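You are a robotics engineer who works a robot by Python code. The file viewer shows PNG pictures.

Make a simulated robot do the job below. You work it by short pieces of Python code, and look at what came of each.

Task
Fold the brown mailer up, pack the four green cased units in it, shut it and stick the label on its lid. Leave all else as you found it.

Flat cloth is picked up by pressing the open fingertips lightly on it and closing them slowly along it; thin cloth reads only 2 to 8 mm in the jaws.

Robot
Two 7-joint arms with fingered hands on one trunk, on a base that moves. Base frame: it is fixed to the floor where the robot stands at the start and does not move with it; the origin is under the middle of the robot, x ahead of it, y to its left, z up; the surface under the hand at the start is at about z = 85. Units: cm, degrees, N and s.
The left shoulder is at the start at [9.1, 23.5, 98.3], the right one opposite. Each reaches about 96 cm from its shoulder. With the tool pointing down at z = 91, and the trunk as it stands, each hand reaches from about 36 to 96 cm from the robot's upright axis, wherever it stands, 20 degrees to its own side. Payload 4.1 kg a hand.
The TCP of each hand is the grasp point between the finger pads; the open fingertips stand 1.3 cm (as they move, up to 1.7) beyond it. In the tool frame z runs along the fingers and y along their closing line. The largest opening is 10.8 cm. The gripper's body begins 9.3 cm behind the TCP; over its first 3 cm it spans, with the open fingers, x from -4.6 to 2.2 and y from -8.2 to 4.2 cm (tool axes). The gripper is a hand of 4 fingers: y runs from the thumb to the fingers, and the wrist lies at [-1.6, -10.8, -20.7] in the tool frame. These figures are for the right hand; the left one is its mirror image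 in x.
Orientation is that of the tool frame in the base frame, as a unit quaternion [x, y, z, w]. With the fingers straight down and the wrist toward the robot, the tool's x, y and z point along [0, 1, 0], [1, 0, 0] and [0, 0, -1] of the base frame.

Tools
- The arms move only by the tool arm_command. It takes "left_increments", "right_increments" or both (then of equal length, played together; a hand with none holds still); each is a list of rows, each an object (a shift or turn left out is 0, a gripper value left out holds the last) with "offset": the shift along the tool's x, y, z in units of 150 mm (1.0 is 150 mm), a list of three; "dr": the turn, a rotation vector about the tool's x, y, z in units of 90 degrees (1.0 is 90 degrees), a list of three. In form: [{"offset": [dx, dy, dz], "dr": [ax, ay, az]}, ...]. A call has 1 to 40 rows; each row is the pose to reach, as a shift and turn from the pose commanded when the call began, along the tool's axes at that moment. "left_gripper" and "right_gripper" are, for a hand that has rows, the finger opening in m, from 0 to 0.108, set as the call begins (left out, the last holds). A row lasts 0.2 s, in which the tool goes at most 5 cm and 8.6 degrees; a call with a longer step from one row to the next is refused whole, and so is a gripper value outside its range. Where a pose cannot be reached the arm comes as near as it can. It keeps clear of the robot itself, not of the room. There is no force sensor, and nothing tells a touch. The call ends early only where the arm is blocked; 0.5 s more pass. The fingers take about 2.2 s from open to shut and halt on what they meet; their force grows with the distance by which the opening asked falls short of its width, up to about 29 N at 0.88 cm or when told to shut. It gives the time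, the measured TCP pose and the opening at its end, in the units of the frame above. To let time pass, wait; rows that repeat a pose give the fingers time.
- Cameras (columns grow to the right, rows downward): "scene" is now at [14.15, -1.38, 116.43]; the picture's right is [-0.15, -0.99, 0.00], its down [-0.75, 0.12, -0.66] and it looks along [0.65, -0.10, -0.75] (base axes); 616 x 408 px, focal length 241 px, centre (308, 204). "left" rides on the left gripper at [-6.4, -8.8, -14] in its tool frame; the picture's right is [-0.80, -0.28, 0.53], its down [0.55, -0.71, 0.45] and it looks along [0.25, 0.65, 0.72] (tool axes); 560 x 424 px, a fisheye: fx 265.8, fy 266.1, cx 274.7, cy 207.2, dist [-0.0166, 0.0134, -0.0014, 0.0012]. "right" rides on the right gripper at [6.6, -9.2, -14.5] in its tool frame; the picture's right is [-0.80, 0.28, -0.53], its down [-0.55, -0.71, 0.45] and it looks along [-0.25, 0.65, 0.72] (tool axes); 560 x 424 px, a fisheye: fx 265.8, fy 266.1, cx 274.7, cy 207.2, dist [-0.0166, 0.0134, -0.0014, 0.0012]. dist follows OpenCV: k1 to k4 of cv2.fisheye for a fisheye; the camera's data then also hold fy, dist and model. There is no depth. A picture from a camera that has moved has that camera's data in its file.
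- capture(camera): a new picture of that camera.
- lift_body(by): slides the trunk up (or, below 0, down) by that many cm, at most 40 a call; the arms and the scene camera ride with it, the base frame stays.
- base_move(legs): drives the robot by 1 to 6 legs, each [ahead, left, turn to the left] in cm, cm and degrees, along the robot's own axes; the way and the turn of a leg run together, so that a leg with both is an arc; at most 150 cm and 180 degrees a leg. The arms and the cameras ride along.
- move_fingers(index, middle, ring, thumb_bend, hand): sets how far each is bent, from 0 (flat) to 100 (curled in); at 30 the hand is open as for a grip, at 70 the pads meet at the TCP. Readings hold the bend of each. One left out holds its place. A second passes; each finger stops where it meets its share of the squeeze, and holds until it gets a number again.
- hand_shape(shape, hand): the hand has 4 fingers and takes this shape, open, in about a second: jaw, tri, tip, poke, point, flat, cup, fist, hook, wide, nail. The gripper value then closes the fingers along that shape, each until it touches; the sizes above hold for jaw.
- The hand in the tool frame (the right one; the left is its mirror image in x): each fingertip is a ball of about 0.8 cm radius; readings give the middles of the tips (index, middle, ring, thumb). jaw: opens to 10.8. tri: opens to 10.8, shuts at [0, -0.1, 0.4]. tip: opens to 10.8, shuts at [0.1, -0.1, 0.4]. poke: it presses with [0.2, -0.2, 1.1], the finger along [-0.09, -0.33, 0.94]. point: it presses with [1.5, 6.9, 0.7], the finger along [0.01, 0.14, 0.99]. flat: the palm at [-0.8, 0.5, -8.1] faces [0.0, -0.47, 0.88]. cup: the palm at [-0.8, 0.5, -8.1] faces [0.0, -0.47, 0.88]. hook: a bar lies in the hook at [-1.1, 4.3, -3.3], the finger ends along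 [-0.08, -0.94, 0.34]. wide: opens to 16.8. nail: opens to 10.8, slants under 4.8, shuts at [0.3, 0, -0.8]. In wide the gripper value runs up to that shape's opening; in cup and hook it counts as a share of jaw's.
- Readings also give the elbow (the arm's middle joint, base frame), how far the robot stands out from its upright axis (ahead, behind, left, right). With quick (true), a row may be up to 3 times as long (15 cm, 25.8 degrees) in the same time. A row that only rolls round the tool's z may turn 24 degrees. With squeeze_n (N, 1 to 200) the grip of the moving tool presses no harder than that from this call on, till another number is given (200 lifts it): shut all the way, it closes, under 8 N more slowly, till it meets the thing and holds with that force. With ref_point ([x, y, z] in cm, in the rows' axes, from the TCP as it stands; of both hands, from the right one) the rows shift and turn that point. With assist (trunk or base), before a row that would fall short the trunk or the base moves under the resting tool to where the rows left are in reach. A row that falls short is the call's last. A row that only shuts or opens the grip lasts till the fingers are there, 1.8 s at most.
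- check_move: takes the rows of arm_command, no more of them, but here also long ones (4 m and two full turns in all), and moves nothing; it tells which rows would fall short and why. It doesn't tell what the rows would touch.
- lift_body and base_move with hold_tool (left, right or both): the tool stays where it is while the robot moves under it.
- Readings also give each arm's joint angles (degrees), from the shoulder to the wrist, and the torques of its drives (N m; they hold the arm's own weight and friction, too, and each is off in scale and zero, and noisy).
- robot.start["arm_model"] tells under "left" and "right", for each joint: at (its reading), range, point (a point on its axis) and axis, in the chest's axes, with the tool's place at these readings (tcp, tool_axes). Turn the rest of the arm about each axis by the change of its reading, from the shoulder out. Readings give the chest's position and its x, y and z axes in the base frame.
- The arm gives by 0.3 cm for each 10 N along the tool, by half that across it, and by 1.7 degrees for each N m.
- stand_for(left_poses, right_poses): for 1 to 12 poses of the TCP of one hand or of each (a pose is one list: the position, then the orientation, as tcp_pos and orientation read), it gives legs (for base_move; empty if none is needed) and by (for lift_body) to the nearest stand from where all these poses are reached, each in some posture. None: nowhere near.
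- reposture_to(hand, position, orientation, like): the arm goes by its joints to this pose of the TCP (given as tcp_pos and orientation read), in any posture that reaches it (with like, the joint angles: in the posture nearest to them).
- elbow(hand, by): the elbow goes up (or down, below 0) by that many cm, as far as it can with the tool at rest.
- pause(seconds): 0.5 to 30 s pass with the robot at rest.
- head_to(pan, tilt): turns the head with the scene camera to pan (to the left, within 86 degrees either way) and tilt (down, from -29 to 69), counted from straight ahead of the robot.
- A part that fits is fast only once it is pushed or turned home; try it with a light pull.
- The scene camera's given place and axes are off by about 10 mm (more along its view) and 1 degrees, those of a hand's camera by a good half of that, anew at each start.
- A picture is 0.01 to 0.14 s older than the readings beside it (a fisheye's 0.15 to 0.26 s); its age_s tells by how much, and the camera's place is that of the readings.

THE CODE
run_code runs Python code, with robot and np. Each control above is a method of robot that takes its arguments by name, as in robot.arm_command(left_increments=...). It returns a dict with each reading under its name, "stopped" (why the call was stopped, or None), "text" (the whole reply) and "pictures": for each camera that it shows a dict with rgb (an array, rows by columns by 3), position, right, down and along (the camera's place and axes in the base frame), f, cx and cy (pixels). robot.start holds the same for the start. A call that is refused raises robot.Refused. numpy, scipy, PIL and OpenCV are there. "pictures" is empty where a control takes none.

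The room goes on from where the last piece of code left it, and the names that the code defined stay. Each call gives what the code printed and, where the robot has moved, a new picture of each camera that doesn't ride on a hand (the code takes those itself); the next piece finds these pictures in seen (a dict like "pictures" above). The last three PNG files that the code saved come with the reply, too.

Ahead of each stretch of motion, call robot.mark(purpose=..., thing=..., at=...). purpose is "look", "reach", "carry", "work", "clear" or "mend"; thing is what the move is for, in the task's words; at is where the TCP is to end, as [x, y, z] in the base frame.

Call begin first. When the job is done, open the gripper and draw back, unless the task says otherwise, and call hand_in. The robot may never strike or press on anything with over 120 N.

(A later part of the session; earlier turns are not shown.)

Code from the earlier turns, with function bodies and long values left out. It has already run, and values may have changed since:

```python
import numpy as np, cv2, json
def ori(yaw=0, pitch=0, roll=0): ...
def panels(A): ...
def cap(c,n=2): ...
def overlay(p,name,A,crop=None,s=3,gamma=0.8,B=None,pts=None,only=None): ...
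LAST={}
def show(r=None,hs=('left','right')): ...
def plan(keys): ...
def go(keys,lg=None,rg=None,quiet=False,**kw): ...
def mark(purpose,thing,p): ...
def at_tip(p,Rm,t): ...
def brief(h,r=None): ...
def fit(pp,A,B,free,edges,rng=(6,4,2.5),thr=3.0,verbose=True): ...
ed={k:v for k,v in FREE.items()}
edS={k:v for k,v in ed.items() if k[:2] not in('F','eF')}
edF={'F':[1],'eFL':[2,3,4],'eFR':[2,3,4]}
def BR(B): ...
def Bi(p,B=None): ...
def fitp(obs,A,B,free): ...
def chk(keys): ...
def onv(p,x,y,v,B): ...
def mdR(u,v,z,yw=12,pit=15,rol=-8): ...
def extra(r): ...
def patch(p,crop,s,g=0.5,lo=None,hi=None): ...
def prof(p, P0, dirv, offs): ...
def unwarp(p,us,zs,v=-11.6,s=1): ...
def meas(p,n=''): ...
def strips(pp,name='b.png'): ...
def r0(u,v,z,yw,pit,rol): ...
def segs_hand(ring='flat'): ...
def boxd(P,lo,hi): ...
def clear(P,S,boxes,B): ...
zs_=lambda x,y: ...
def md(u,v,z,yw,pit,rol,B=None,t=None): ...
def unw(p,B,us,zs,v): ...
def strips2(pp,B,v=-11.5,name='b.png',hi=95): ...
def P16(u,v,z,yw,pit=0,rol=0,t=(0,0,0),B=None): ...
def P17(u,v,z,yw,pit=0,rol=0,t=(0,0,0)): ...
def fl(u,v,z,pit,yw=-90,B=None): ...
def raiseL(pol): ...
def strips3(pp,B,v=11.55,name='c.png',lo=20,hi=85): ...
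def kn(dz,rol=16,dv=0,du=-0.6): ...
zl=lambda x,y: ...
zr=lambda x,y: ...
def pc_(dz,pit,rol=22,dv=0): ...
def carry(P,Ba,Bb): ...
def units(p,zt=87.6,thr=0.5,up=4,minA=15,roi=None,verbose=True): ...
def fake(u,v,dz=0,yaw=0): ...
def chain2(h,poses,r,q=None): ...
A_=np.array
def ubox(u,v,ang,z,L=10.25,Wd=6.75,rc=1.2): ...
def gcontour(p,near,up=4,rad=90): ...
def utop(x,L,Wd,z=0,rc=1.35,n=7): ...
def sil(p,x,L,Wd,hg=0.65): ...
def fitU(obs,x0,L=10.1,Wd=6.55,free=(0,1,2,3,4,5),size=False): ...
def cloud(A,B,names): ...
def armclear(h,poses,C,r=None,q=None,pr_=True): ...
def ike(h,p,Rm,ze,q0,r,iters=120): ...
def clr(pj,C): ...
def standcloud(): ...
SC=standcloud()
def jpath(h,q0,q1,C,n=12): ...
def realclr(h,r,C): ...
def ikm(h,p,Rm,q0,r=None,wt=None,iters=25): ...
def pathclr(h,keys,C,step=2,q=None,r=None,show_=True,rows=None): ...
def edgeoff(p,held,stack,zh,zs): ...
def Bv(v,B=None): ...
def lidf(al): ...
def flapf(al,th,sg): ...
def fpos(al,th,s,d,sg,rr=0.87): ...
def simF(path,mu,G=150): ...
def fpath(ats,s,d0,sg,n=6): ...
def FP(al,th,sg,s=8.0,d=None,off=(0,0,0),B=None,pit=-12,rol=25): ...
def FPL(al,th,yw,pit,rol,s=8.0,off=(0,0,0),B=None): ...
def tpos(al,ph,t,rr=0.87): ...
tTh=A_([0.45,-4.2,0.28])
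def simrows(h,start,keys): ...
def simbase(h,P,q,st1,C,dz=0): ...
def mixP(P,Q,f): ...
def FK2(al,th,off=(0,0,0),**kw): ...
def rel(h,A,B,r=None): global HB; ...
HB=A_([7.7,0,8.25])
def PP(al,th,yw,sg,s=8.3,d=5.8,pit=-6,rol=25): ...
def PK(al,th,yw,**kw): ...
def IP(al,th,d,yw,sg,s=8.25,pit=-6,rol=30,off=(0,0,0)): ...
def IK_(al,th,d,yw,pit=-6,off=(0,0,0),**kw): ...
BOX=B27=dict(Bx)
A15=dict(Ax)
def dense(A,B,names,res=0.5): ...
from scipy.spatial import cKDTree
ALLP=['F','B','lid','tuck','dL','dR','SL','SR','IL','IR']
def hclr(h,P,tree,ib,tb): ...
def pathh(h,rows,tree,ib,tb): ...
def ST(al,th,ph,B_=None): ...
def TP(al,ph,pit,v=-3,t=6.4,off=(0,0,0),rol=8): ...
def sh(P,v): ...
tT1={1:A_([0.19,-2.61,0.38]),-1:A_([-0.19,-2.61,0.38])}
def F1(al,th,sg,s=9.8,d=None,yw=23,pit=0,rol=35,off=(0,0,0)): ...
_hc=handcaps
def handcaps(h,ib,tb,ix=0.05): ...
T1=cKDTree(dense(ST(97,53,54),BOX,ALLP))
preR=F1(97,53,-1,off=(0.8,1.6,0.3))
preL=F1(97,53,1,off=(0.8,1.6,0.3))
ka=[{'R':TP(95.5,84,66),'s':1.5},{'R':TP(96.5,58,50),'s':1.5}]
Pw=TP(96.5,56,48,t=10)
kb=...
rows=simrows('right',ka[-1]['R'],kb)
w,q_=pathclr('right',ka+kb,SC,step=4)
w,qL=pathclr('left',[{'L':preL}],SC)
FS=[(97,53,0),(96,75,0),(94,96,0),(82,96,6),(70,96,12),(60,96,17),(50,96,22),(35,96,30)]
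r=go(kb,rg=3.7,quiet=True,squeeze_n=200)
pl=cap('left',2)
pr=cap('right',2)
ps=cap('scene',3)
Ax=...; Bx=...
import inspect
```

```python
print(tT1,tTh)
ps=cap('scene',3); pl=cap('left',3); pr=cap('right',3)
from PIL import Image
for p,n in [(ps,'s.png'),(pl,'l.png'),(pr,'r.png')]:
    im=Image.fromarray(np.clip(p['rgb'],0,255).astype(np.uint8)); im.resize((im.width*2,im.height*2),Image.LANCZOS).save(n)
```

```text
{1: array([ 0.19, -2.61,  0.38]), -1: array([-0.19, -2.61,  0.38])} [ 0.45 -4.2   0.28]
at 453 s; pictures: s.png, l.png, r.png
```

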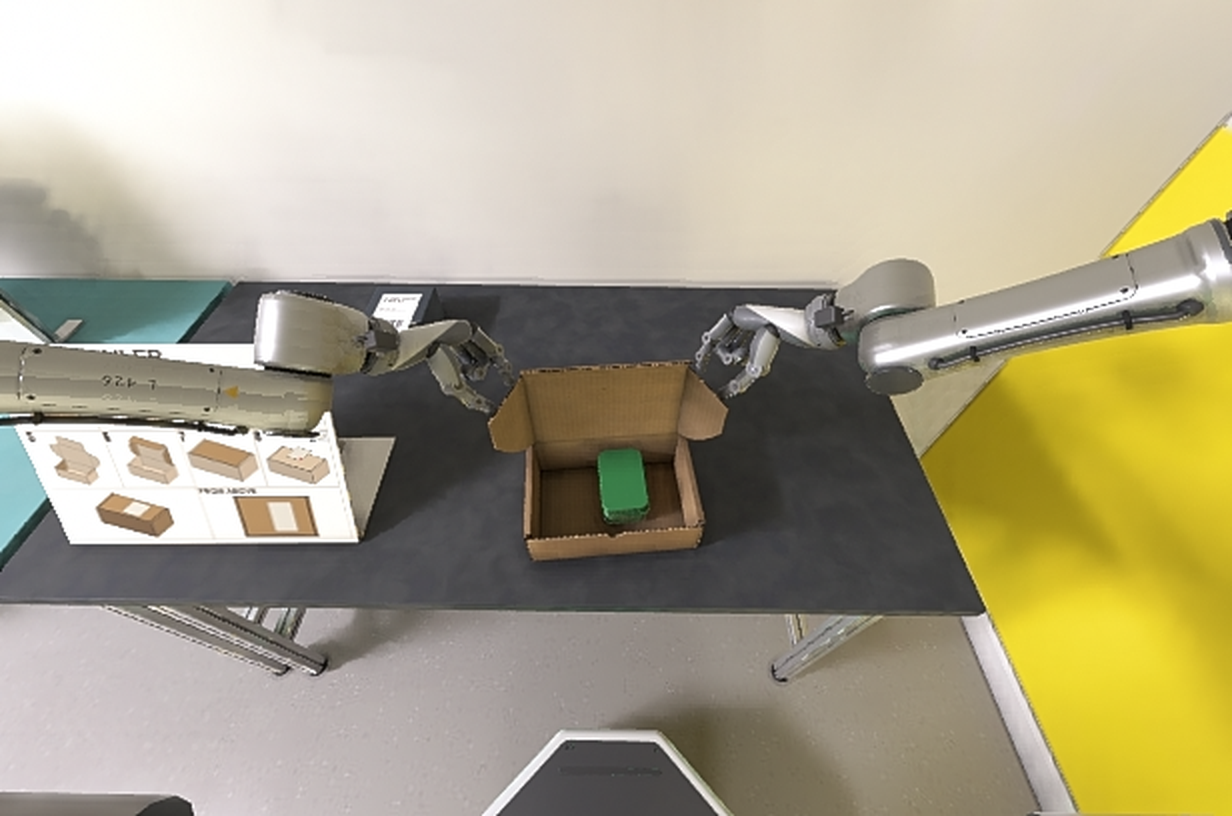

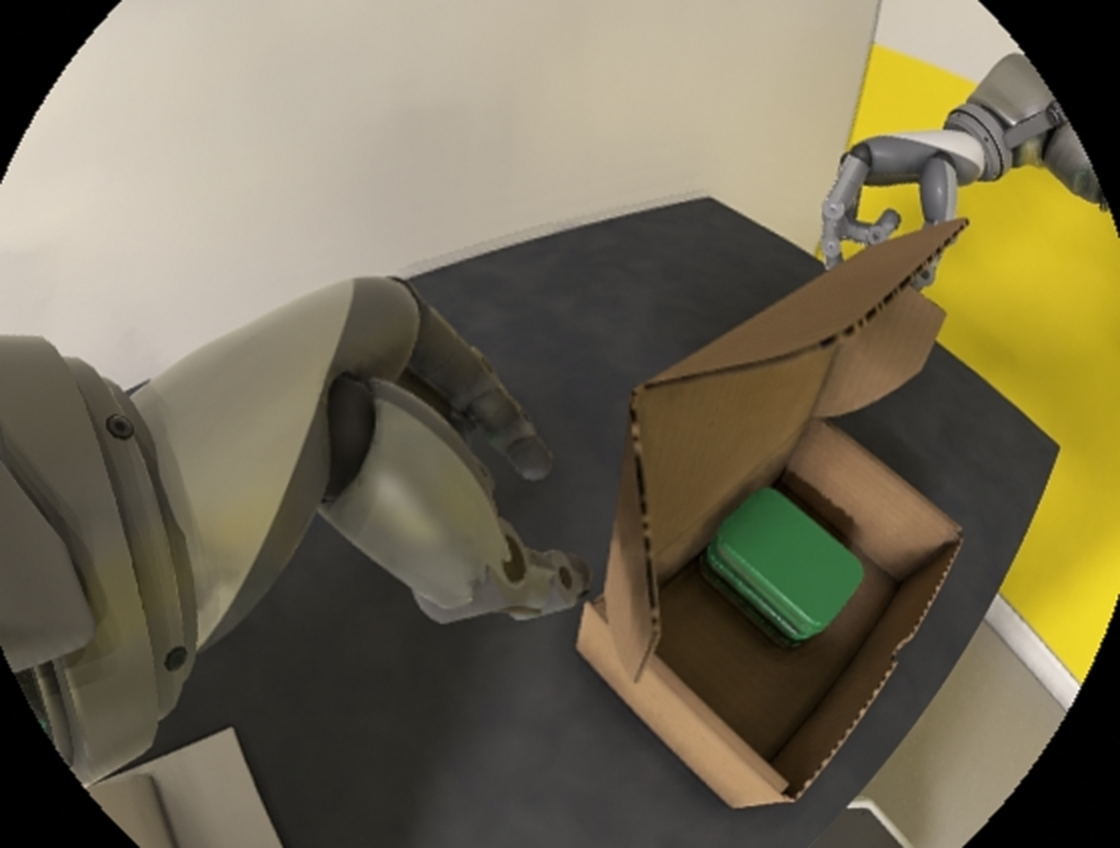

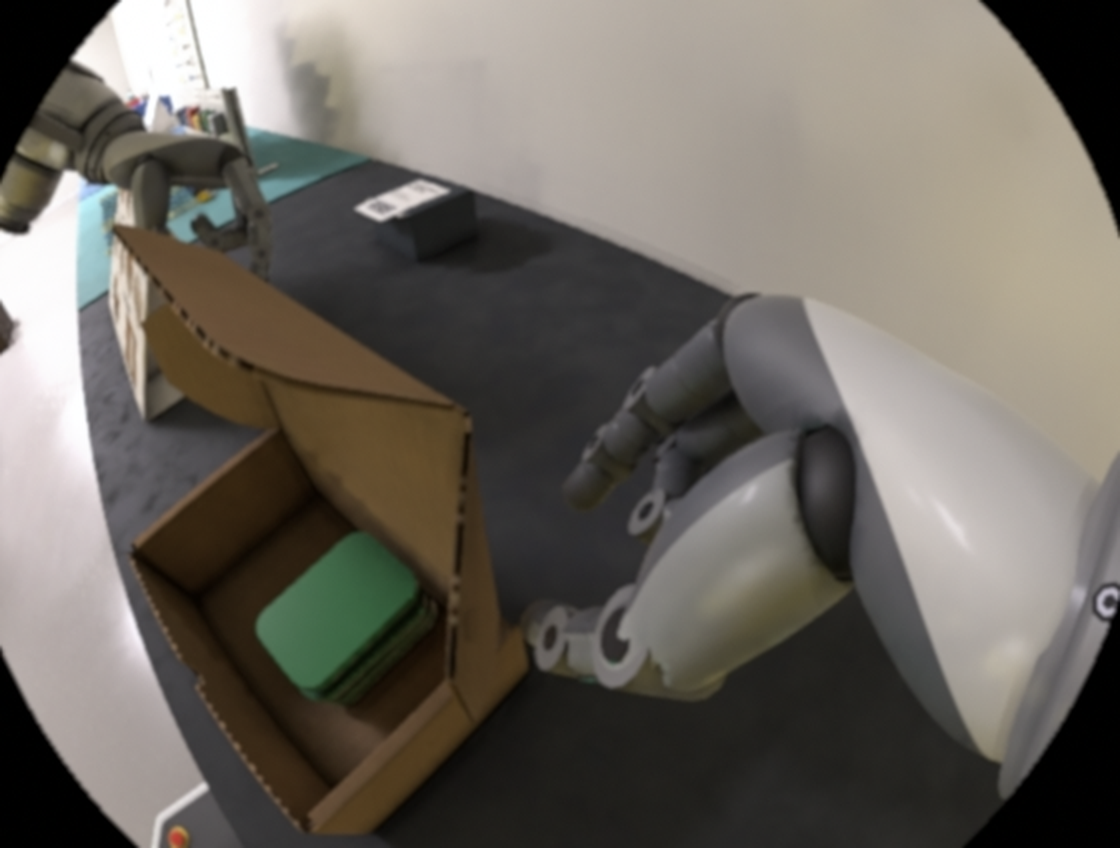

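```python
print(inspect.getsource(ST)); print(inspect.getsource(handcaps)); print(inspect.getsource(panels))
seq=[(97,53,0),(96,75,0),(94,96,0),(82,96,6),(70,96,12),(60,96,17),(50,96,22),(35,96,30)]
r=LAST['r']
for al,th,pit in seq:
    es,n=lidf(al)
    out=[]
    for h,sg in(('left',1),('right',-1)):
        P=F1(al,th,sg,pit=pit)
        T=Bi(P[0]+A_(r[h+'_fingertips'])@P[1].T,BOX)-HB
        out.append(np.c_[T@es,T[:,1],T@n].round(1)[[0,1,3]].tolist())
    print(al,th,pit,out[0], 'thumb z',(Bi(F1(al,th,1,pit=pit)[0]+A_(r['left_fingertips'][3])@F1(al,th,1,pit=pit)[1].T,BOX)).round(1))
show()
```

```text
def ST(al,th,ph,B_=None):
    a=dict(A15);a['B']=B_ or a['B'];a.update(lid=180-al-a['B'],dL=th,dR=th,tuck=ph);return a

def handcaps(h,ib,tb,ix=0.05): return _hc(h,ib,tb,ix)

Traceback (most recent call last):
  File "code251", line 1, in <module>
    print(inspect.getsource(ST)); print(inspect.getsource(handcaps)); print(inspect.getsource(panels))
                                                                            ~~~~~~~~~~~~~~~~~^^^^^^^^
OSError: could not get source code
at 453 s; pictures: none, as the robot has not moved
```

```python
seq=[(97,53,0),(96,75,0),(94,96,0),(82,96,6),(70,96,12),(60,96,17),(50,96,22),(35,96,30)]
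r=LAST['r']
for al,th,pit in seq:
    es,n=lidf(al)
    out=[]
    for h,sg in(('left',1),('right',-1)):
        P=F1(al,th,sg,pit=pit)
        T=Bi(P[0]+A_(r[h+'_fingertips'])@P[1].T,BOX)-HB
        out.append(np.c_[T@es,T[:,1],T@n].round(1)[[0,1,3]].tolist())
    print(al,th,pit,out[0], 'thumb',(Bi(F1(al,th,1,pit=pit)[0]+A_(r['left_fingertips'][3])@F1(al,th,1,pit=pit)[1].T,BOX)).round(1))
show()
Pn=panels(ST(90,90,90))
for k in Pn: print(k,np.round(Pn[k],1).tolist())
```

```text
97 53 0 [[10.4, 12.1, -1.5], [14.3, 16.9, 0.2], [9.8, 14.3, 3.2]] thumb [ 5.3 14.3 18.3]
96 75 0 [[10.3, 10.5, -0.9], [14.3, 15.3, 0.8], [9.8, 12.8, 3.8]] thumb [ 4.5 12.8 18.4]
94 96 0 [[10.1, 9.1, -0.8], [14.2, 13.9, 0.7], [9.8, 11.3, 3.9]] thumb [ 4.1 11.3 18.3]
82 96 6 [[9.7, 9.1, -0.9], [13.7, 14.1, 0.2], [9.8, 11.3, 3.9]] thumb [ 2.1 11.3 17.4]
70 96 12 [[9.2, 9.1, -0.9], [13.1, 14.2, -0.2], [9.8, 11.3, 3.9]] thumb [ 0.3 11.3 16.1]
60 96 17 [[8.9, 9.2, -0.8], [12.6, 14.4, -0.4], [9.8, 11.3, 3.9]] thumb [-1.  11.3 14.8]
50 96 22 [[8.5, 9.2, -0.7], [12.1, 14.6, -0.6], [9.8, 11.3, 3.9]] thumb [-2.  11.3 13.3]
35 96 30 [[8.0, 9.4, -0.6], [11.4, 14.8, -0.7], [9.8, 11.3, 3.9]] thumb [-3.  11.3 10.7]
t 453.2 stopped None
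left tip p [  7.93  14.52 104.5 ] err [-0.03 -0.15 -0.12] ang 0.3 gap 3.54 bend [56.0, 93.0, 95.0, 57.0]
   tips [[10.33, 13.44, 104.1], [8.66, 18.13, 108.19], [8.93, 20.1, 107.83], [5.43, 15.26, 104.07]] 
   q [65.0, 72.5, -99.0, 117.0, 22.2, -9.5, 103.0] tq [17.34, 10.12, 9.43, 1.59, -0.64, 0.43, -0.14] elbow [-18.  53. 136.]
right tip p [ 10.71 -15.12 104.57] err [ 0.07 -0.04 -0.05] ang 0.3 gap 3.94 bend [56.0, 93.0, 95.0, 55.0]
   tips [[12.81, -13.68, 104.21], [12.02, -18.54, 108.24], [12.72, -20.48, 107.9], [8.35, -16.38, 104.13]] 
   q [85.5, 63.1, -118.1, 111.0, 66.5, 3.1, 64.6] tq [19.02, 7.46, 8.94, -1.32, -0.51, 0.67, -0.1] elbow [-12. -50. 143.]
base [[-7.8, -12.0, 0.0], [7.8, -12.0, 0.0], [7.8, 12.0, 0.0], [-7.8, 12.0, 0.0]]
F [[-7.8, -11.7, 0.0], [-8.0, -11.7, 8.1], [-8.0, 11.7, 8.1], [-7.8, 11.7, 0.0]]
B [[7.8, -11.7, 0.0], [7.3, -11.7, 8.2], [7.3, 11.7, 8.2], [7.8, 11.7, 0.0]]
lid [[7.3, -11.0, 8.2], [7.3, -11.0, 23.1], [7.3, 11.0, 23.1], [7.3, 11.0, 8.2]]
tuck [[7.3, -10.4, 23.1], [1.1, -10.4, 23.1], [0.0, -9.9, 23.1], [-0.5, -8.8, 23.1], [-0.5, 8.8, 23.1], [0.0, 9.9, 23.1], [1.1, 10.4, 23.1], [7.3, 10.4, 23.1]]
eFL [[-7.8, 11.7, 0.2], [-0.9, 11.7, 0.5], [-0.6, 11.7, 0.9], [-0.8, 11.7, 6.6], [-3.3, 11.7, 7.9], [-8.0, 11.7, 7.9]]
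eBL [[7.7, 11.7, 0.2], [0.9, 11.7, -0.2], [0.5, 11.7, 0.2], [0.2, 11.7, 5.9], [2.6, 11.7, 7.4], [7.3, 11.7, 7.9]]
dL [[7.3, 11.0, 8.4], [5.3, 11.0, 8.9], [2.4, 11.0, 11.2], [-0.1, 11.0, 14.9], [-0.1, 11.0, 19.8], [7.3, 11.0, 22.5]]
SL [[-7.8, 12.0, 0.0], [-7.8, 12.0, 8.4], [7.8, 12.0, 8.4], [7.8, 12.0, 0.0]]
IL [[-7.4, 11.4, 8.4], [-7.0, 11.3, 0.2], [7.0, 11.3, 0.2], [7.4, 11.4, 8.4]]
slotL1 [[2.5, 11.1, 0.0], [5.6, 11.1, 0.0], [5.6, 11.6, 0.0], [2.5, 11.6, 0.0]]
slotL-1 [[-2.5, 11.1, 0.0], [-5.6, 11.1, 0.0], [-5.6, 11.6, 0.0], [-2.5, 11.6, 0.0]]
eFR [[-7.8, -11.7, 0.2], [-0.9, -11.7, 0.5], [-0.6, -11.7, 0.9], [-0.8, -11.7, 6.6], [-3.3, -11.7, 7.9], [-8.0, -11.7, 7.9]]
eBR [[7.7, -11.7, 0.2], [0.9, -11.7, -0.2], [0.5, -11.7, 0.2], [0.2, -11.7, 5.9], [2.6, -11.7, 7.4], [7.3, -11.7, 7.9]]
dR [[7.3, -11.0, 8.4], [5.3, -11.0, 8.9], [2.4, -11.0, 11.2], [-0.1, -11.0, 14.9], [-0.1, -11.0, 19.8], [7.3, -11.0, 22.5]]
SR [[-7.8, -12.0, 0.0], [-7.8, -12.0, 8.4], [7.8, -12.0, 8.4], [7.8, -12.0, 0.0]]
IR [[-7.4, -11.4, 8.4], [-7.0, -11.3, 0.2], [7.0, -11.3, 0.2], [7.4, -11.4, 8.4]]
slotR1 [[2.5, -11.1, 0.0], [5.6, -11.1, 0.0], [5.6, -11.6, 0.0], [2.5, -11.6, 0.0]]
slotR-1 [[-2.5, -11.1, 0.0], [-5.6, -11.1, 0.0], [-5.6, -11.6, 0.0], [-2.5, -11.6, 0.0]]
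at 453 s; pictures: none, as the robot has not moved
```

```python
def K(al,th,pit,**kw): return {'L':F1(al,th,1,pit=pit),'R':F1(al,th,-1,pit=pit),'s':1.0,**kw}
keys=[K(98,55,0),K(97.5,75,0),K(94,96,0),K(88,96,3)]
print(chk(keys))
mark('work','dust flaps and lid of the mailer',keys[-1]['R'][0])
r=go(keys)
ps=cap('scene',3); pl=cap('left',3); pr=cap('right',3)
def sv(p,n,s=2):
    im=Image.fromarray(np.clip(p['rgb'],0,255).astype(np.uint8)); im.resize((im.width*s,im.height*s),Image.LANCZOS).save(n)
overlay(ps,'s.png',ST(88,96,52),(220,130,420,300),5,B=BOX)
sv(pl,'l.png');sv(pr,'r.png')
```

```text
OK
t 455.3 stopped None
left tip p [  5.32   9.51 104.07] err [ 0.02 -0.34  0.07] ang 0.3 gap 3.58 bend [56.0, 93.0, 95.0, 57.0]
   tips [[7.75, 8.45, 103.8], [5.85, 13.18, 107.74], [6.12, 15.14, 107.37], [2.77, 10.29, 103.57]] 
   q [55.9, 68.1, -90.2, 121.2, 11.7, -19.1, 108.1] tq [16.85, 7.71, 9.19, 3.22, -0.79, 0.87, 0.07] elbow [-18.  53. 132.]
right tip p [  7.25 -11.08 103.92] err [ 0.09 -0.26 -0.08] ang 0.1 gap 3.62 bend [56.0, 93.0, 95.0, 58.0]
   tips [[9.37, -9.64, 103.69], [8.38, -14.59, 107.58], [9.08, -16.52, 107.23], [4.93, -12.28, 103.48]] 
   q [61.7, 64.2, -90.2, 117.3, 46.6, -14.1, 72.4] tq [18.79, 7.28, 10.44, 2.05, -0.73, 1.18, -0.05] elbow [-16. -54. 133.]
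at 455 s; pictures: scene, s.png, l.png, r.png
```

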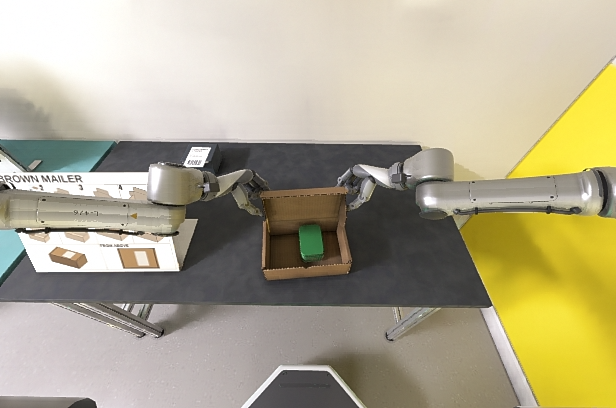

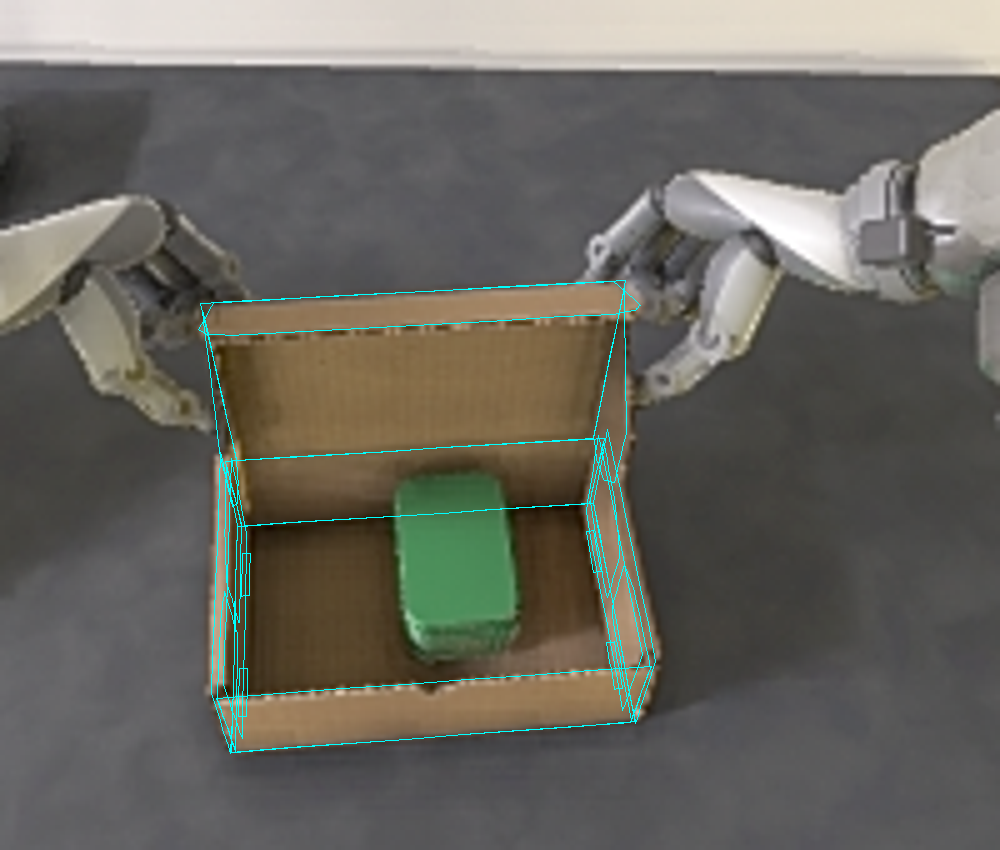

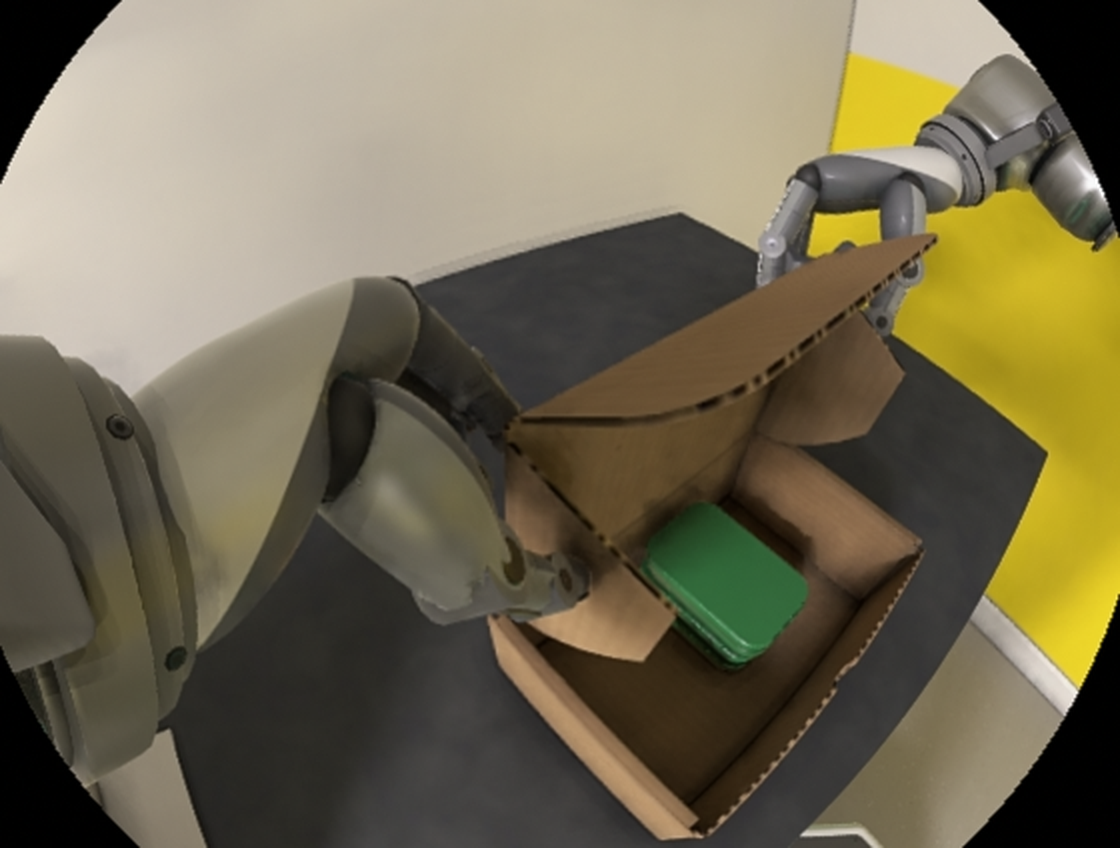

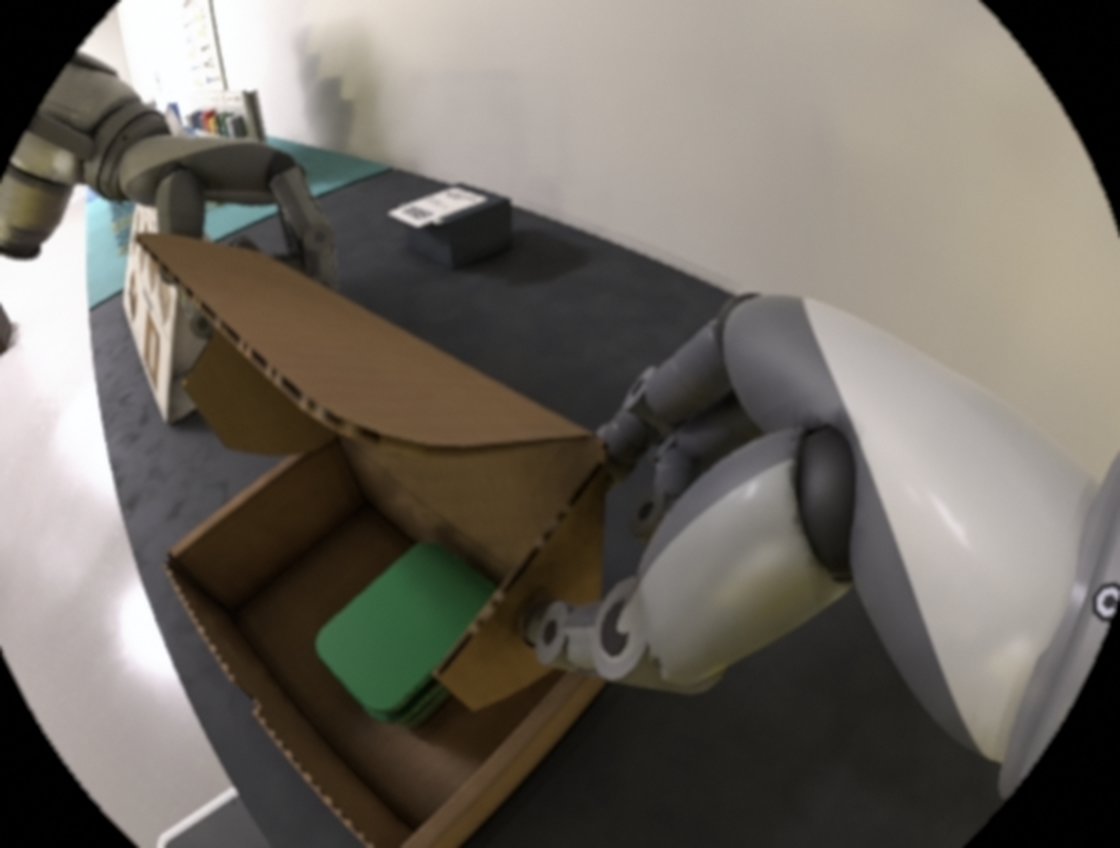

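```python
h2=lambda x,y:(x/2-.25,y/2-.25)
obs=[(pl,'dL',4,h2(672,612)),(pl,'dL',3,h2(643,660)),(pl,'dR',4,h2(905,373)),(pl,'dR',3,h2(868,432)),(pr,'dR',4,h2(437,678)),(pr,'dR',3,h2(472,710)),(pr,'dL',4,h2(185,383)),(pr,'dL',3,h2(228,445)),(pl,'lid',2,h2(511,425)),(pr,'lid',1,h2(600,440))]
a,b=fitp(obs,ST(88,96,52),BOX,['lid','dL','dR'])
a2,b2=fitp(obs,ST(88,96,52),BOX,['lid','dL','dR','u','v','yaw'])
overlay(pl,'l.png',a,(200,90,500,424),3,B=BOX)
overlay(pr,'r.png',a,(40,90,340,424),3,B=BOX)
rel('left',a,BOX);rel('right',a,BOX)
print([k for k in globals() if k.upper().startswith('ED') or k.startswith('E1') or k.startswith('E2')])
```

```text
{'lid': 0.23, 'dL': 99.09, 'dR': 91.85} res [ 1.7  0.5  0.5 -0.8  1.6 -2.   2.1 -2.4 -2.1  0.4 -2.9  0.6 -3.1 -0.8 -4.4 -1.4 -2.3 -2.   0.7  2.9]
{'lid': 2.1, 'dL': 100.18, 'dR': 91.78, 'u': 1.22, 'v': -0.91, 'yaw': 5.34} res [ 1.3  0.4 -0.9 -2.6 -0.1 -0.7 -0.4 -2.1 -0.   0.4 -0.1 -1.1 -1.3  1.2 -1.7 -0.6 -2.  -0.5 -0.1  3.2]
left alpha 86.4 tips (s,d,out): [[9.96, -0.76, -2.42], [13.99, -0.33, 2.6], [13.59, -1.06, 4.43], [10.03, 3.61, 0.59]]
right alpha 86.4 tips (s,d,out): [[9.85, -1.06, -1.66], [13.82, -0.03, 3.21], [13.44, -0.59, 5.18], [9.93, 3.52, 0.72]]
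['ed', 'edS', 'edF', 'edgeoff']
at 455 s; pictures: l.png, r.png
```

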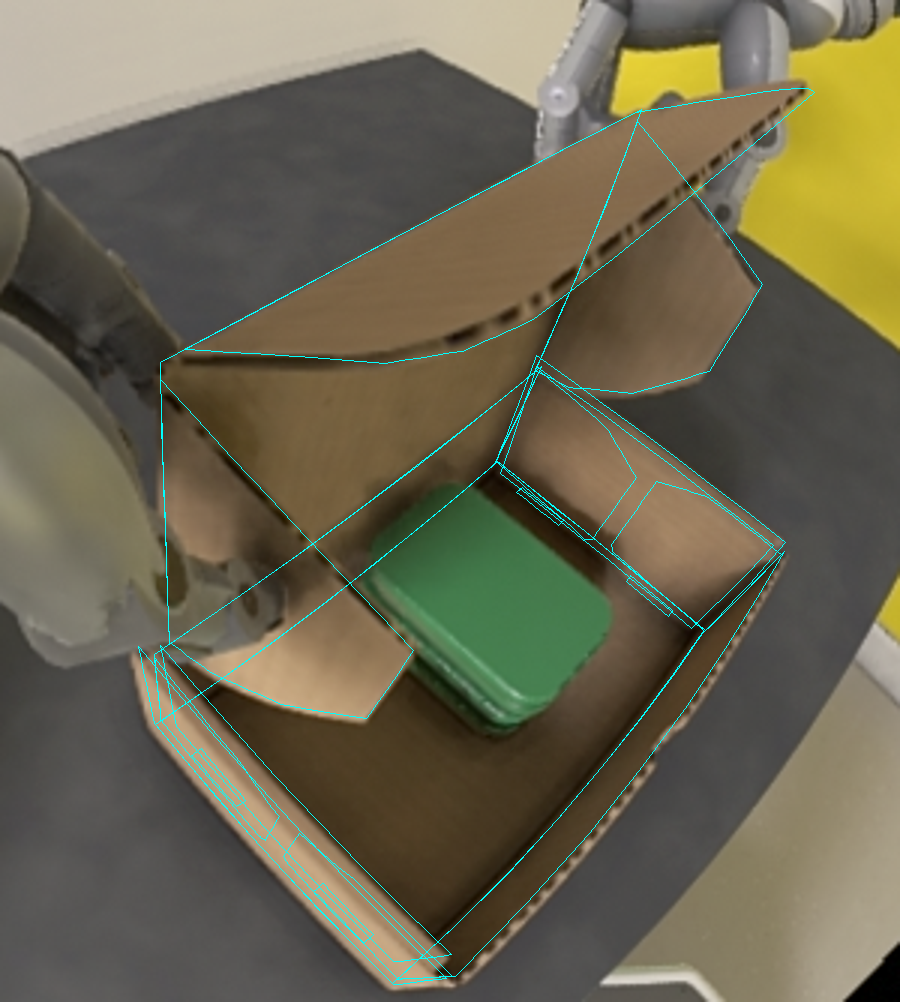

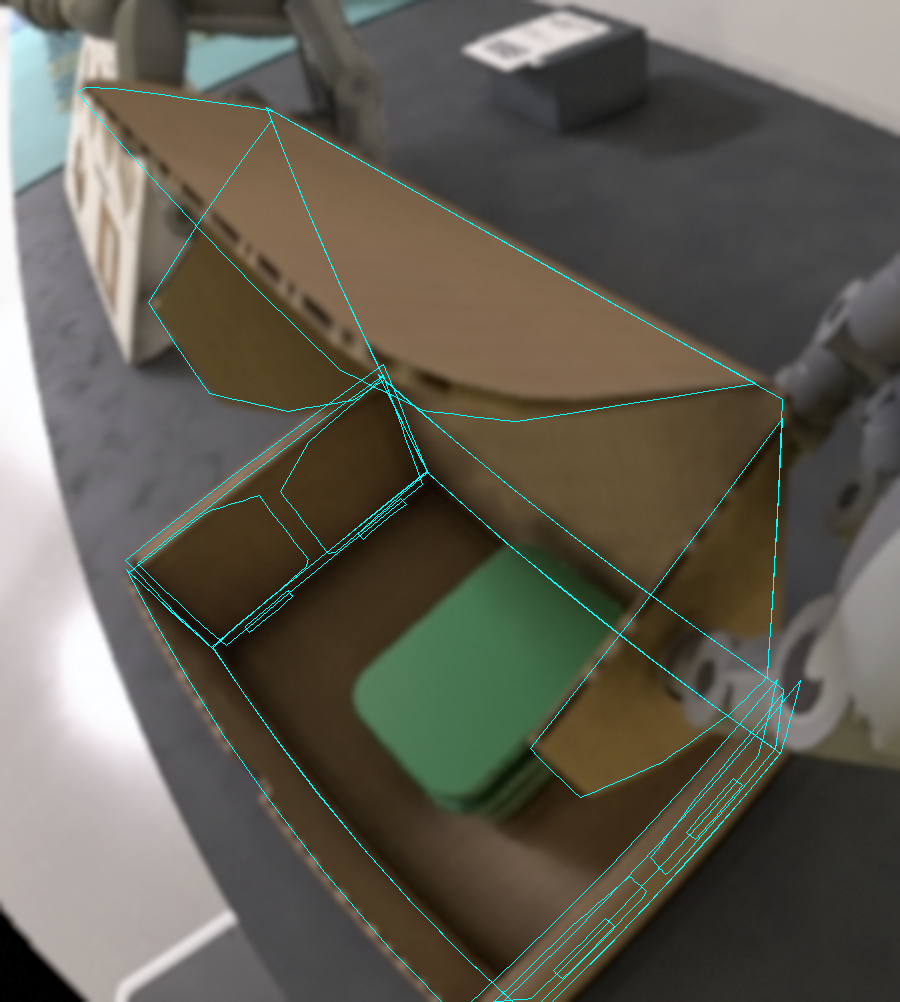

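```python
def K(al,th,pit,oL=0.1,oR=-0.3,**kw): return {'L':F1(al,th,1,pit=pit,off=(0,oL,0)),'R':F1(al,th,-1,pit=pit,off=(0,oR,0)),'s':1.0,**kw}
keys=[K(85,96,4),K(76,96,9),K(68,96,13),K(60,96,17)]
print(chk(keys))
mark('work','lid of the mailer',keys[-1]['R'][0])
r=go(keys)
ps=cap('scene',3); pl=cap('left',3); pr=cap('right',3)
overlay(ps,'s.png',ST(59,96,52),(220,130,420,300),5,B=BOX,only=['lid','tuck','F'])
sv(pl,'l.png');sv(pr,'r.png')
```

```text
OK
t 457.4 stopped None
left tip p [  0.96   9.27 101.86] err [-0.1  -0.38  0.36] ang 0.4 gap 3.68 bend [55.0, 93.0, 95.0, 56.0]
   tips [[3.38, 8.22, 102.24], [0.65, 13.22, 105.27], [1.02, 15.15, 104.82], [-1.39, 9.98, 100.72]] 
   q [28.7, 64.5, -70.3, 121.9, -16.8, -19.2, 110.9] tq [13.15, 9.5, 8.25, 6.41, -0.71, 0.73, 0.12] elbow [-26.  54. 122.]
right tip p [  3.03 -11.4  101.44] err [ 0.1  -0.42 -0.06] ang 0.2 gap 3.57 bend [57.0, 96.0, 98.0, 56.0]
   tips [[5.15, -10.02, 101.89], [3.49, -15.56, 105.28], [4.27, -17.47, 104.76], [1.01, -12.41, 100.49]] 
   q [33.5, 62.2, -68.9, 119.8, 21.6, -11.9, 72.1] tq [14.58, 8.52, 7.61, 3.77, -0.6, 0.88, -0.15] elbow [-25. -56. 122.]
at 457 s; pictures: scene, s.png, l.png, r.png
```

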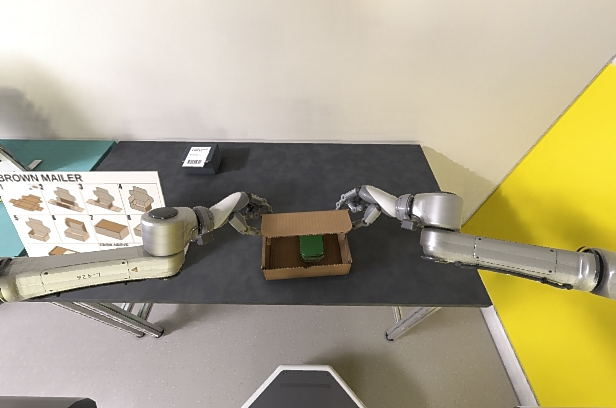

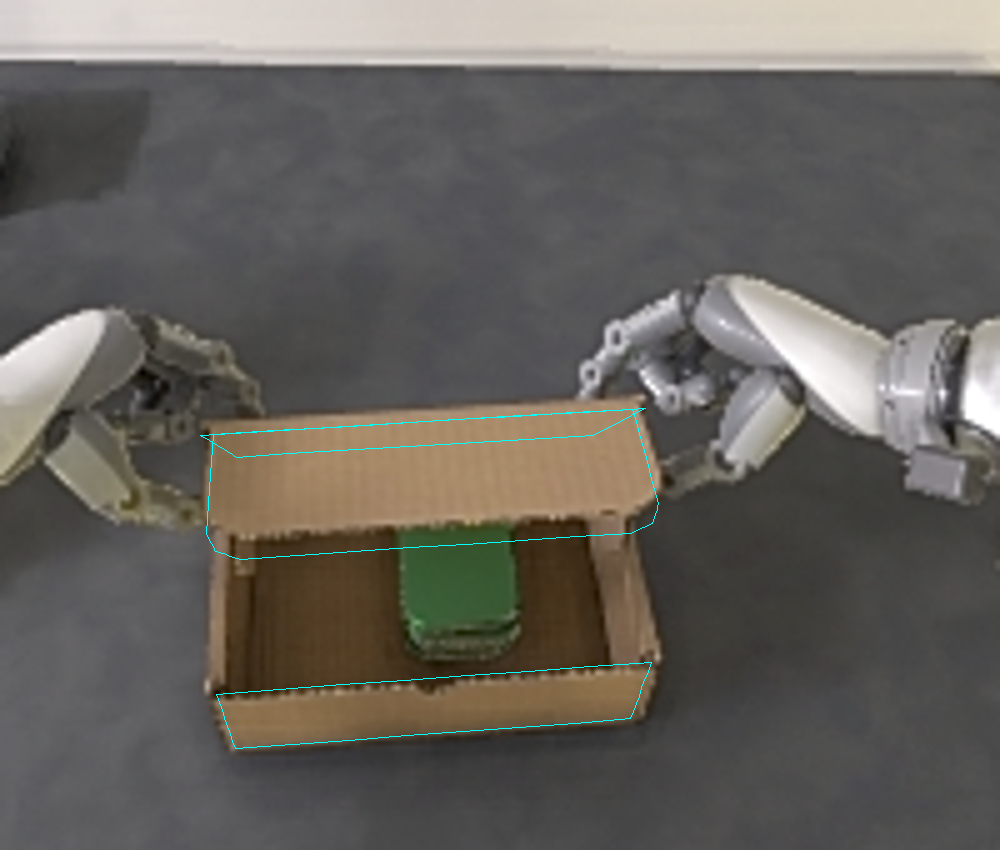

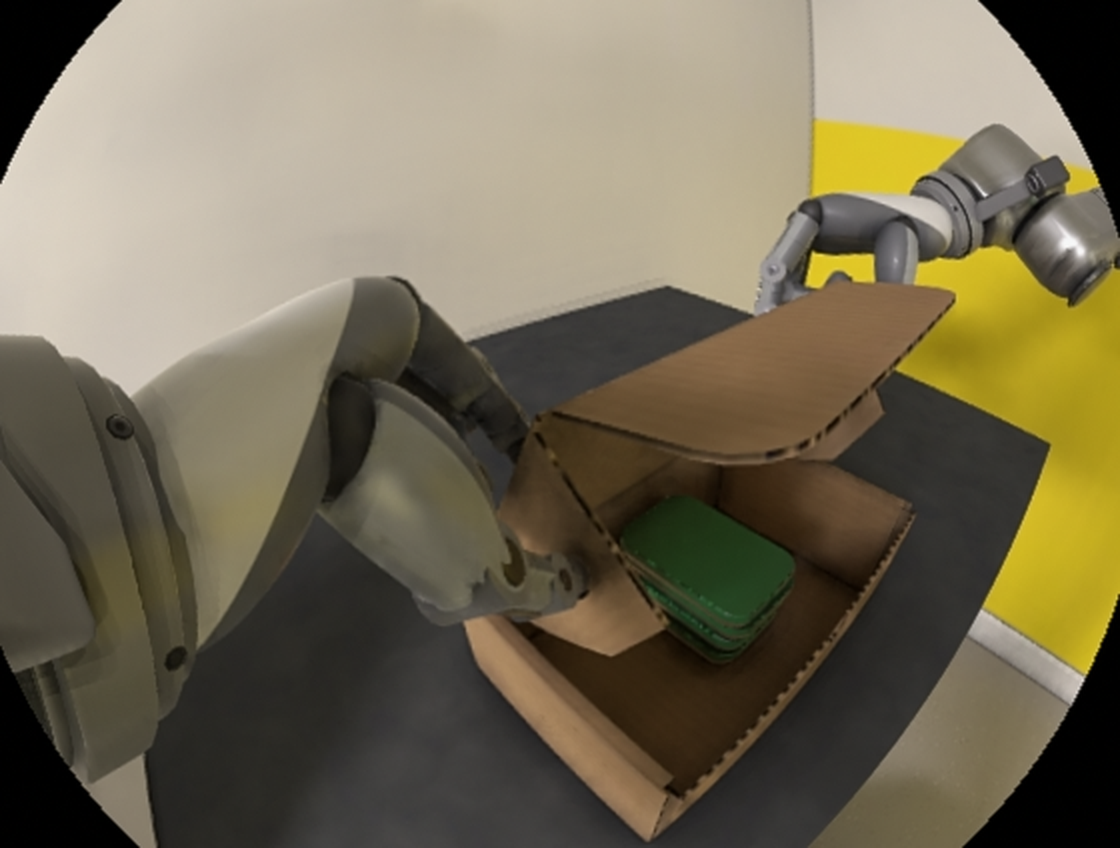

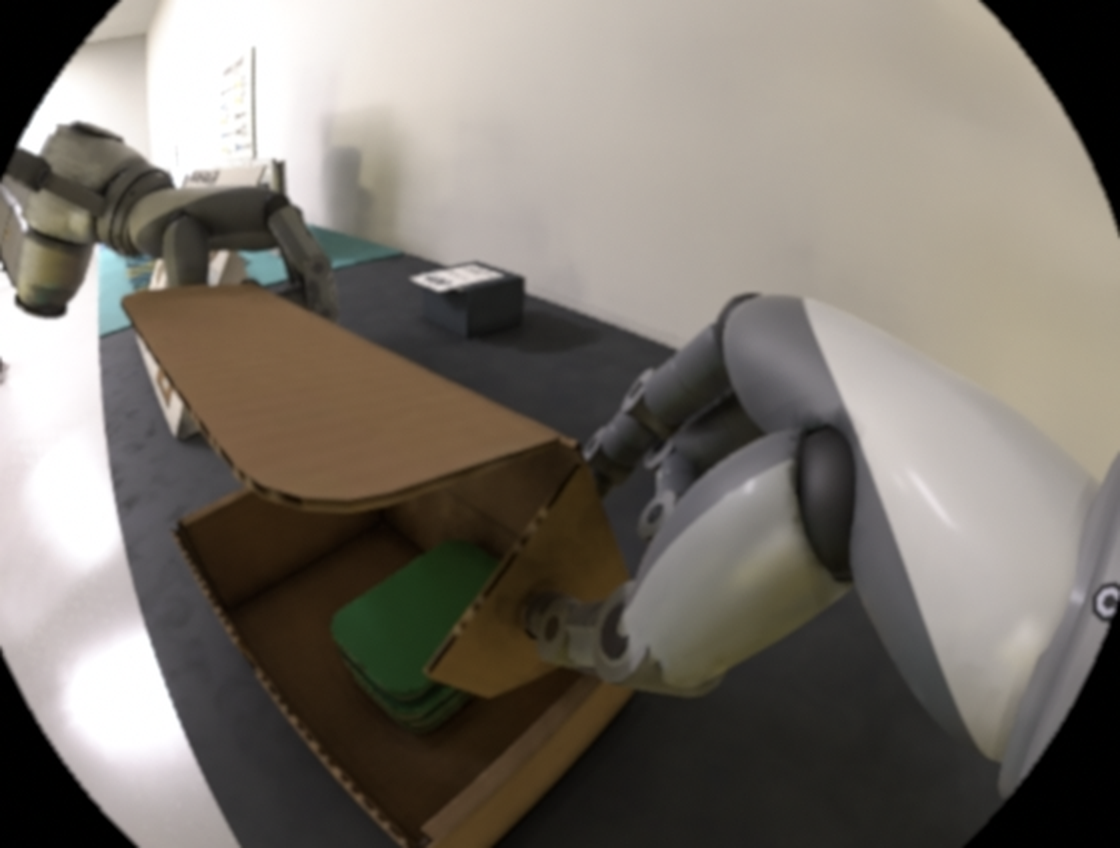

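```python
obs=[(pl,'dL',4,h2(668,626)),(pl,'dL',3,h2(610,656)),(pl,'dR',4,h2(884,413)),(pl,'dR',3,h2(829,463)),(pr,'dR',4,h2(424,673)),(pr,'dR',3,h2(488,697)),(pl,'lid',2,h2(535,418)),(pr,'lid',1,h2(578,443)),
 (pl,'tuck',7,h2(553,412)),(pr,'tuck',0,h2(557,440))]
a,b=fitp(obs,ST(60,96,50),BOX,['lid','dL','dR'])
a2,b2=fitp(obs,ST(60,96,50),BOX,['lid','dL','dR','B'])
a['tuck']=48
overlay(pl,'l.png',a,(200,90,500,424),3,B=BOX)
overlay(pr,'r.png',a,(40,90,340,424),3,B=BOX)
rel('left',a,BOX);rel('right',a,BOX)
print(realclr('left',LAST['r'],SC))
print(ed,edS,edF)
keys=[K(50,96,22),K(42,96,26),K(35,96,30)]
print(pathclr('left',keys,SC))
```

```text
{'lid': 26.17, 'dL': 98.5, 'dR': 97.55} res [-1.8  0.4  0.8 -1.2  0.4  1.   3.2 -2.3  1.6 -0.1 -0.6 -2.6  1.7 -0.  -4.7 -0.3  1.  -0.7 -3.7 -3.5]
{'lid': 26.86, 'dL': 98.62, 'dR': 97.64, 'B': 92.87} res [-2.2  0.2  0.4 -1.6 -0.1  1.2  2.7 -2.3  2.1 -0.3 -0.1 -3.   1.5  0.2 -4.5 -0.1  0.8 -0.5 -3.5 -3.3]
left alpha 60.5 tips (s,d,out): [[9.26, -0.48, -2.2], [13.01, -0.78, 3.03], [12.36, -1.31, 4.86], [10.2, 3.88, 0.66]]
right alpha 60.5 tips (s,d,out): [[8.89, -0.52, -1.72], [12.9, -1.02, 3.64], [12.16, -1.55, 5.56], [9.81, 3.64, 0.86]]
[16.1 21.  14.3]
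{'F': [1], 'eFL': [2, 3, 4], 'eFR': [2, 3, 4], 'eBL': [2, 3, 4], 'eBR': [2, 3, 4], 'dL': [3, 4], 'dR': [3, 4], 'tuck': [0, 3, 6], 'IL': [0, 1, 2], 'IR': [0, 1, 2]} {'eBL': [2, 3, 4], 'eBR': [2, 3, 4], 'dL': [3, 4], 'dR': [3, 4], 'tuck': [0, 3, 6], 'IL': [0, 1, 2], 'IR': [0, 1, 2]} {'F': [1], 'eFL': [2, 3, 4], 'eFR': [2, 3, 4]}
[  1.  10. 101.] [ 24.  63. -66. 120. -21. -17. 110.] e0.0 elb [-28.  54. 119.] fore,elb,wr,cam,hand [15.6 21.3 13.8 24.6 16.8]
[ -0.  10. 100.] [ 15.  58. -59. 117. -29. -13. 109.] e0.0 elb [-32.  53. 116.] fore,elb,wr,cam,hand [15.7 22.3 13.9 24.6 16.8]
[-1. 10. 98.] [  8.  54. -52. 115. -34.  -8. 106.] e0.0 elb [-36.  52. 112.] fore,elb,wr,cam,hand [15.6 23.3 13.8 24.5 16.7]
[-1. 10. 98.] [  4.  51. -48. 113. -37.  -5. 105.] e0.0 elb [-37.  51. 111.] fore,elb,wr,cam,hand [15.4 23.8 13.7 24.4 16.6]
(array([15.4, 21.3, 13.7, 24.4, 16.6]), array([  4.32,  50.76, -48.41, 113.02, -36.56,  -5.05, 104.62]))
at 457 s; pictures: l.png, r.png
```

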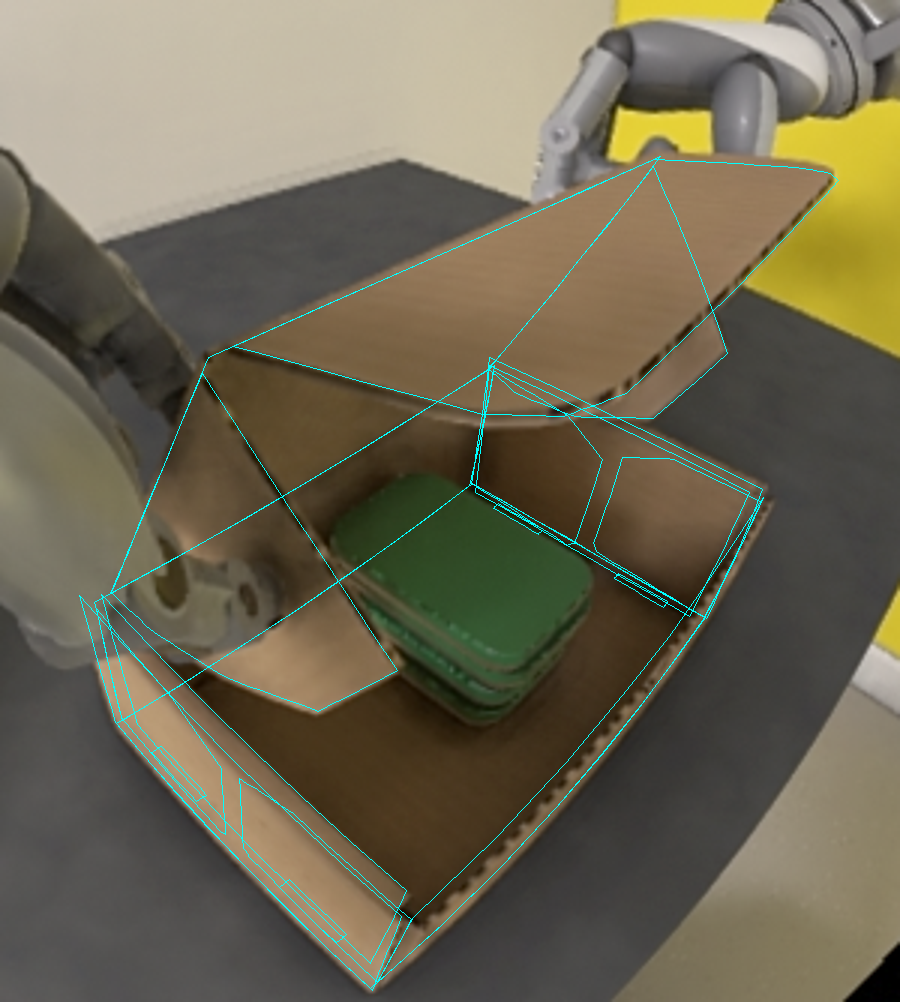

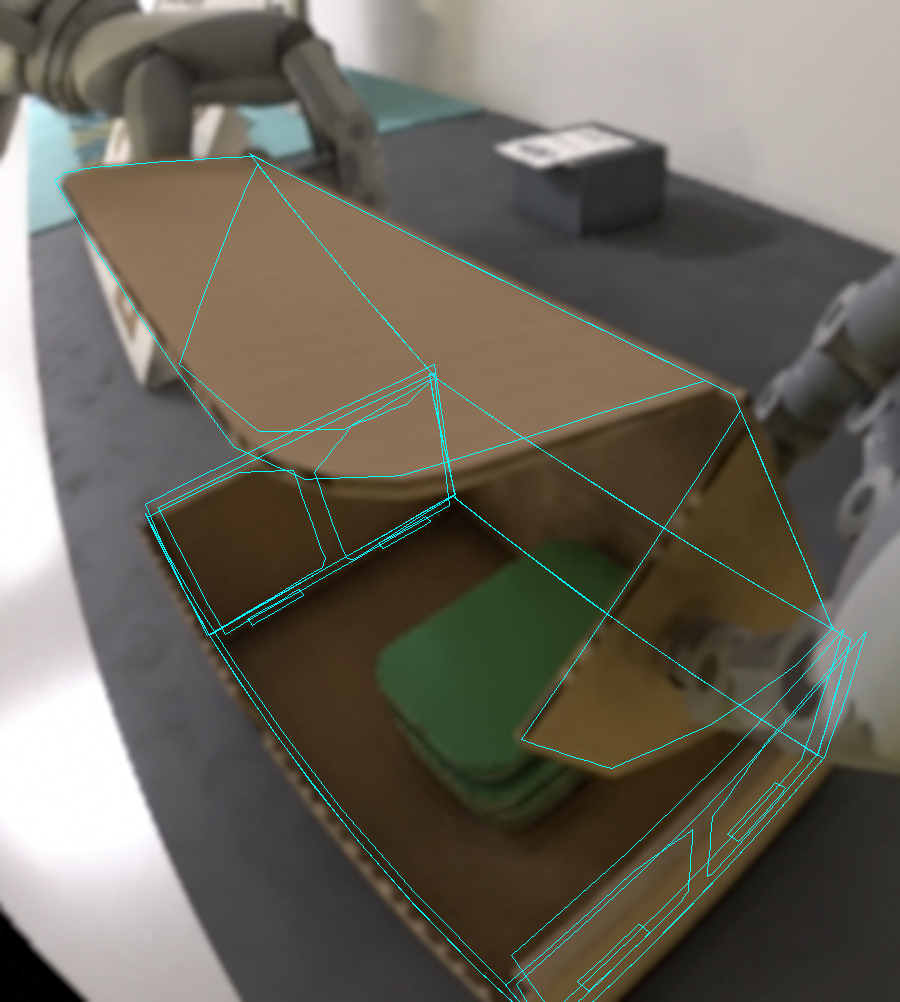

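```python
keys=[K(52,96,20,oL=0.15),K(44,96,23,oL=0.15),K(37,96,26,oL=0.15)]
print(chk(keys))
mark('work','lid of the mailer',keys[-1]['R'][0])
r=go(keys)
ps=cap('scene',3); pl=cap('left',3); pr=cap('right',3)
overlay(ps,'s.png',ST(37,96,48),(220,130,420,300),5,B=BOX,only=['lid','tuck','F'])
sv(pl,'l.png');sv(pr,'r.png')
```

```text
OK
t 459.1 stopped None
left tip p [-1.11  9.36 98.25] err [-0.07 -0.24  0.13] ang 0.2 gap 3.97 bend [56.0, 93.0, 95.0, 55.0]
   tips [[1.18, 8.36, 99.1], [-1.89, 13.45, 101.39], [-1.45, 15.36, 100.92], [-3.26, 10.01, 96.75]] 
   q [9.7, 55.0, -54.7, 115.9, -31.9, -10.5, 106.3] tq [9.2, 8.87, 6.44, 6.6, -0.52, 0.56, -0.01] elbow [-35.  52. 113.]
right tip p [  0.92 -11.59  98.26] err [ 0.08 -0.34  0.14] ang 0.4 gap 3.56 bend [56.0, 95.0, 97.0, 57.0]
   tips [[2.86, -10.21, 99.13], [0.89, -16.02, 101.68], [1.79, -17.83, 101.14], [-0.99, -12.63, 96.78]] 
   q [18.6, 56.6, -59.5, 116.2, 11.7, -4.7, 65.6] tq [10.48, 8.49, 6.67, 3.92, -0.69, 0.53, -0.18] elbow [-31. -55. 115.]
at 459 s; pictures: scene, s.png, l.png, r.png
```

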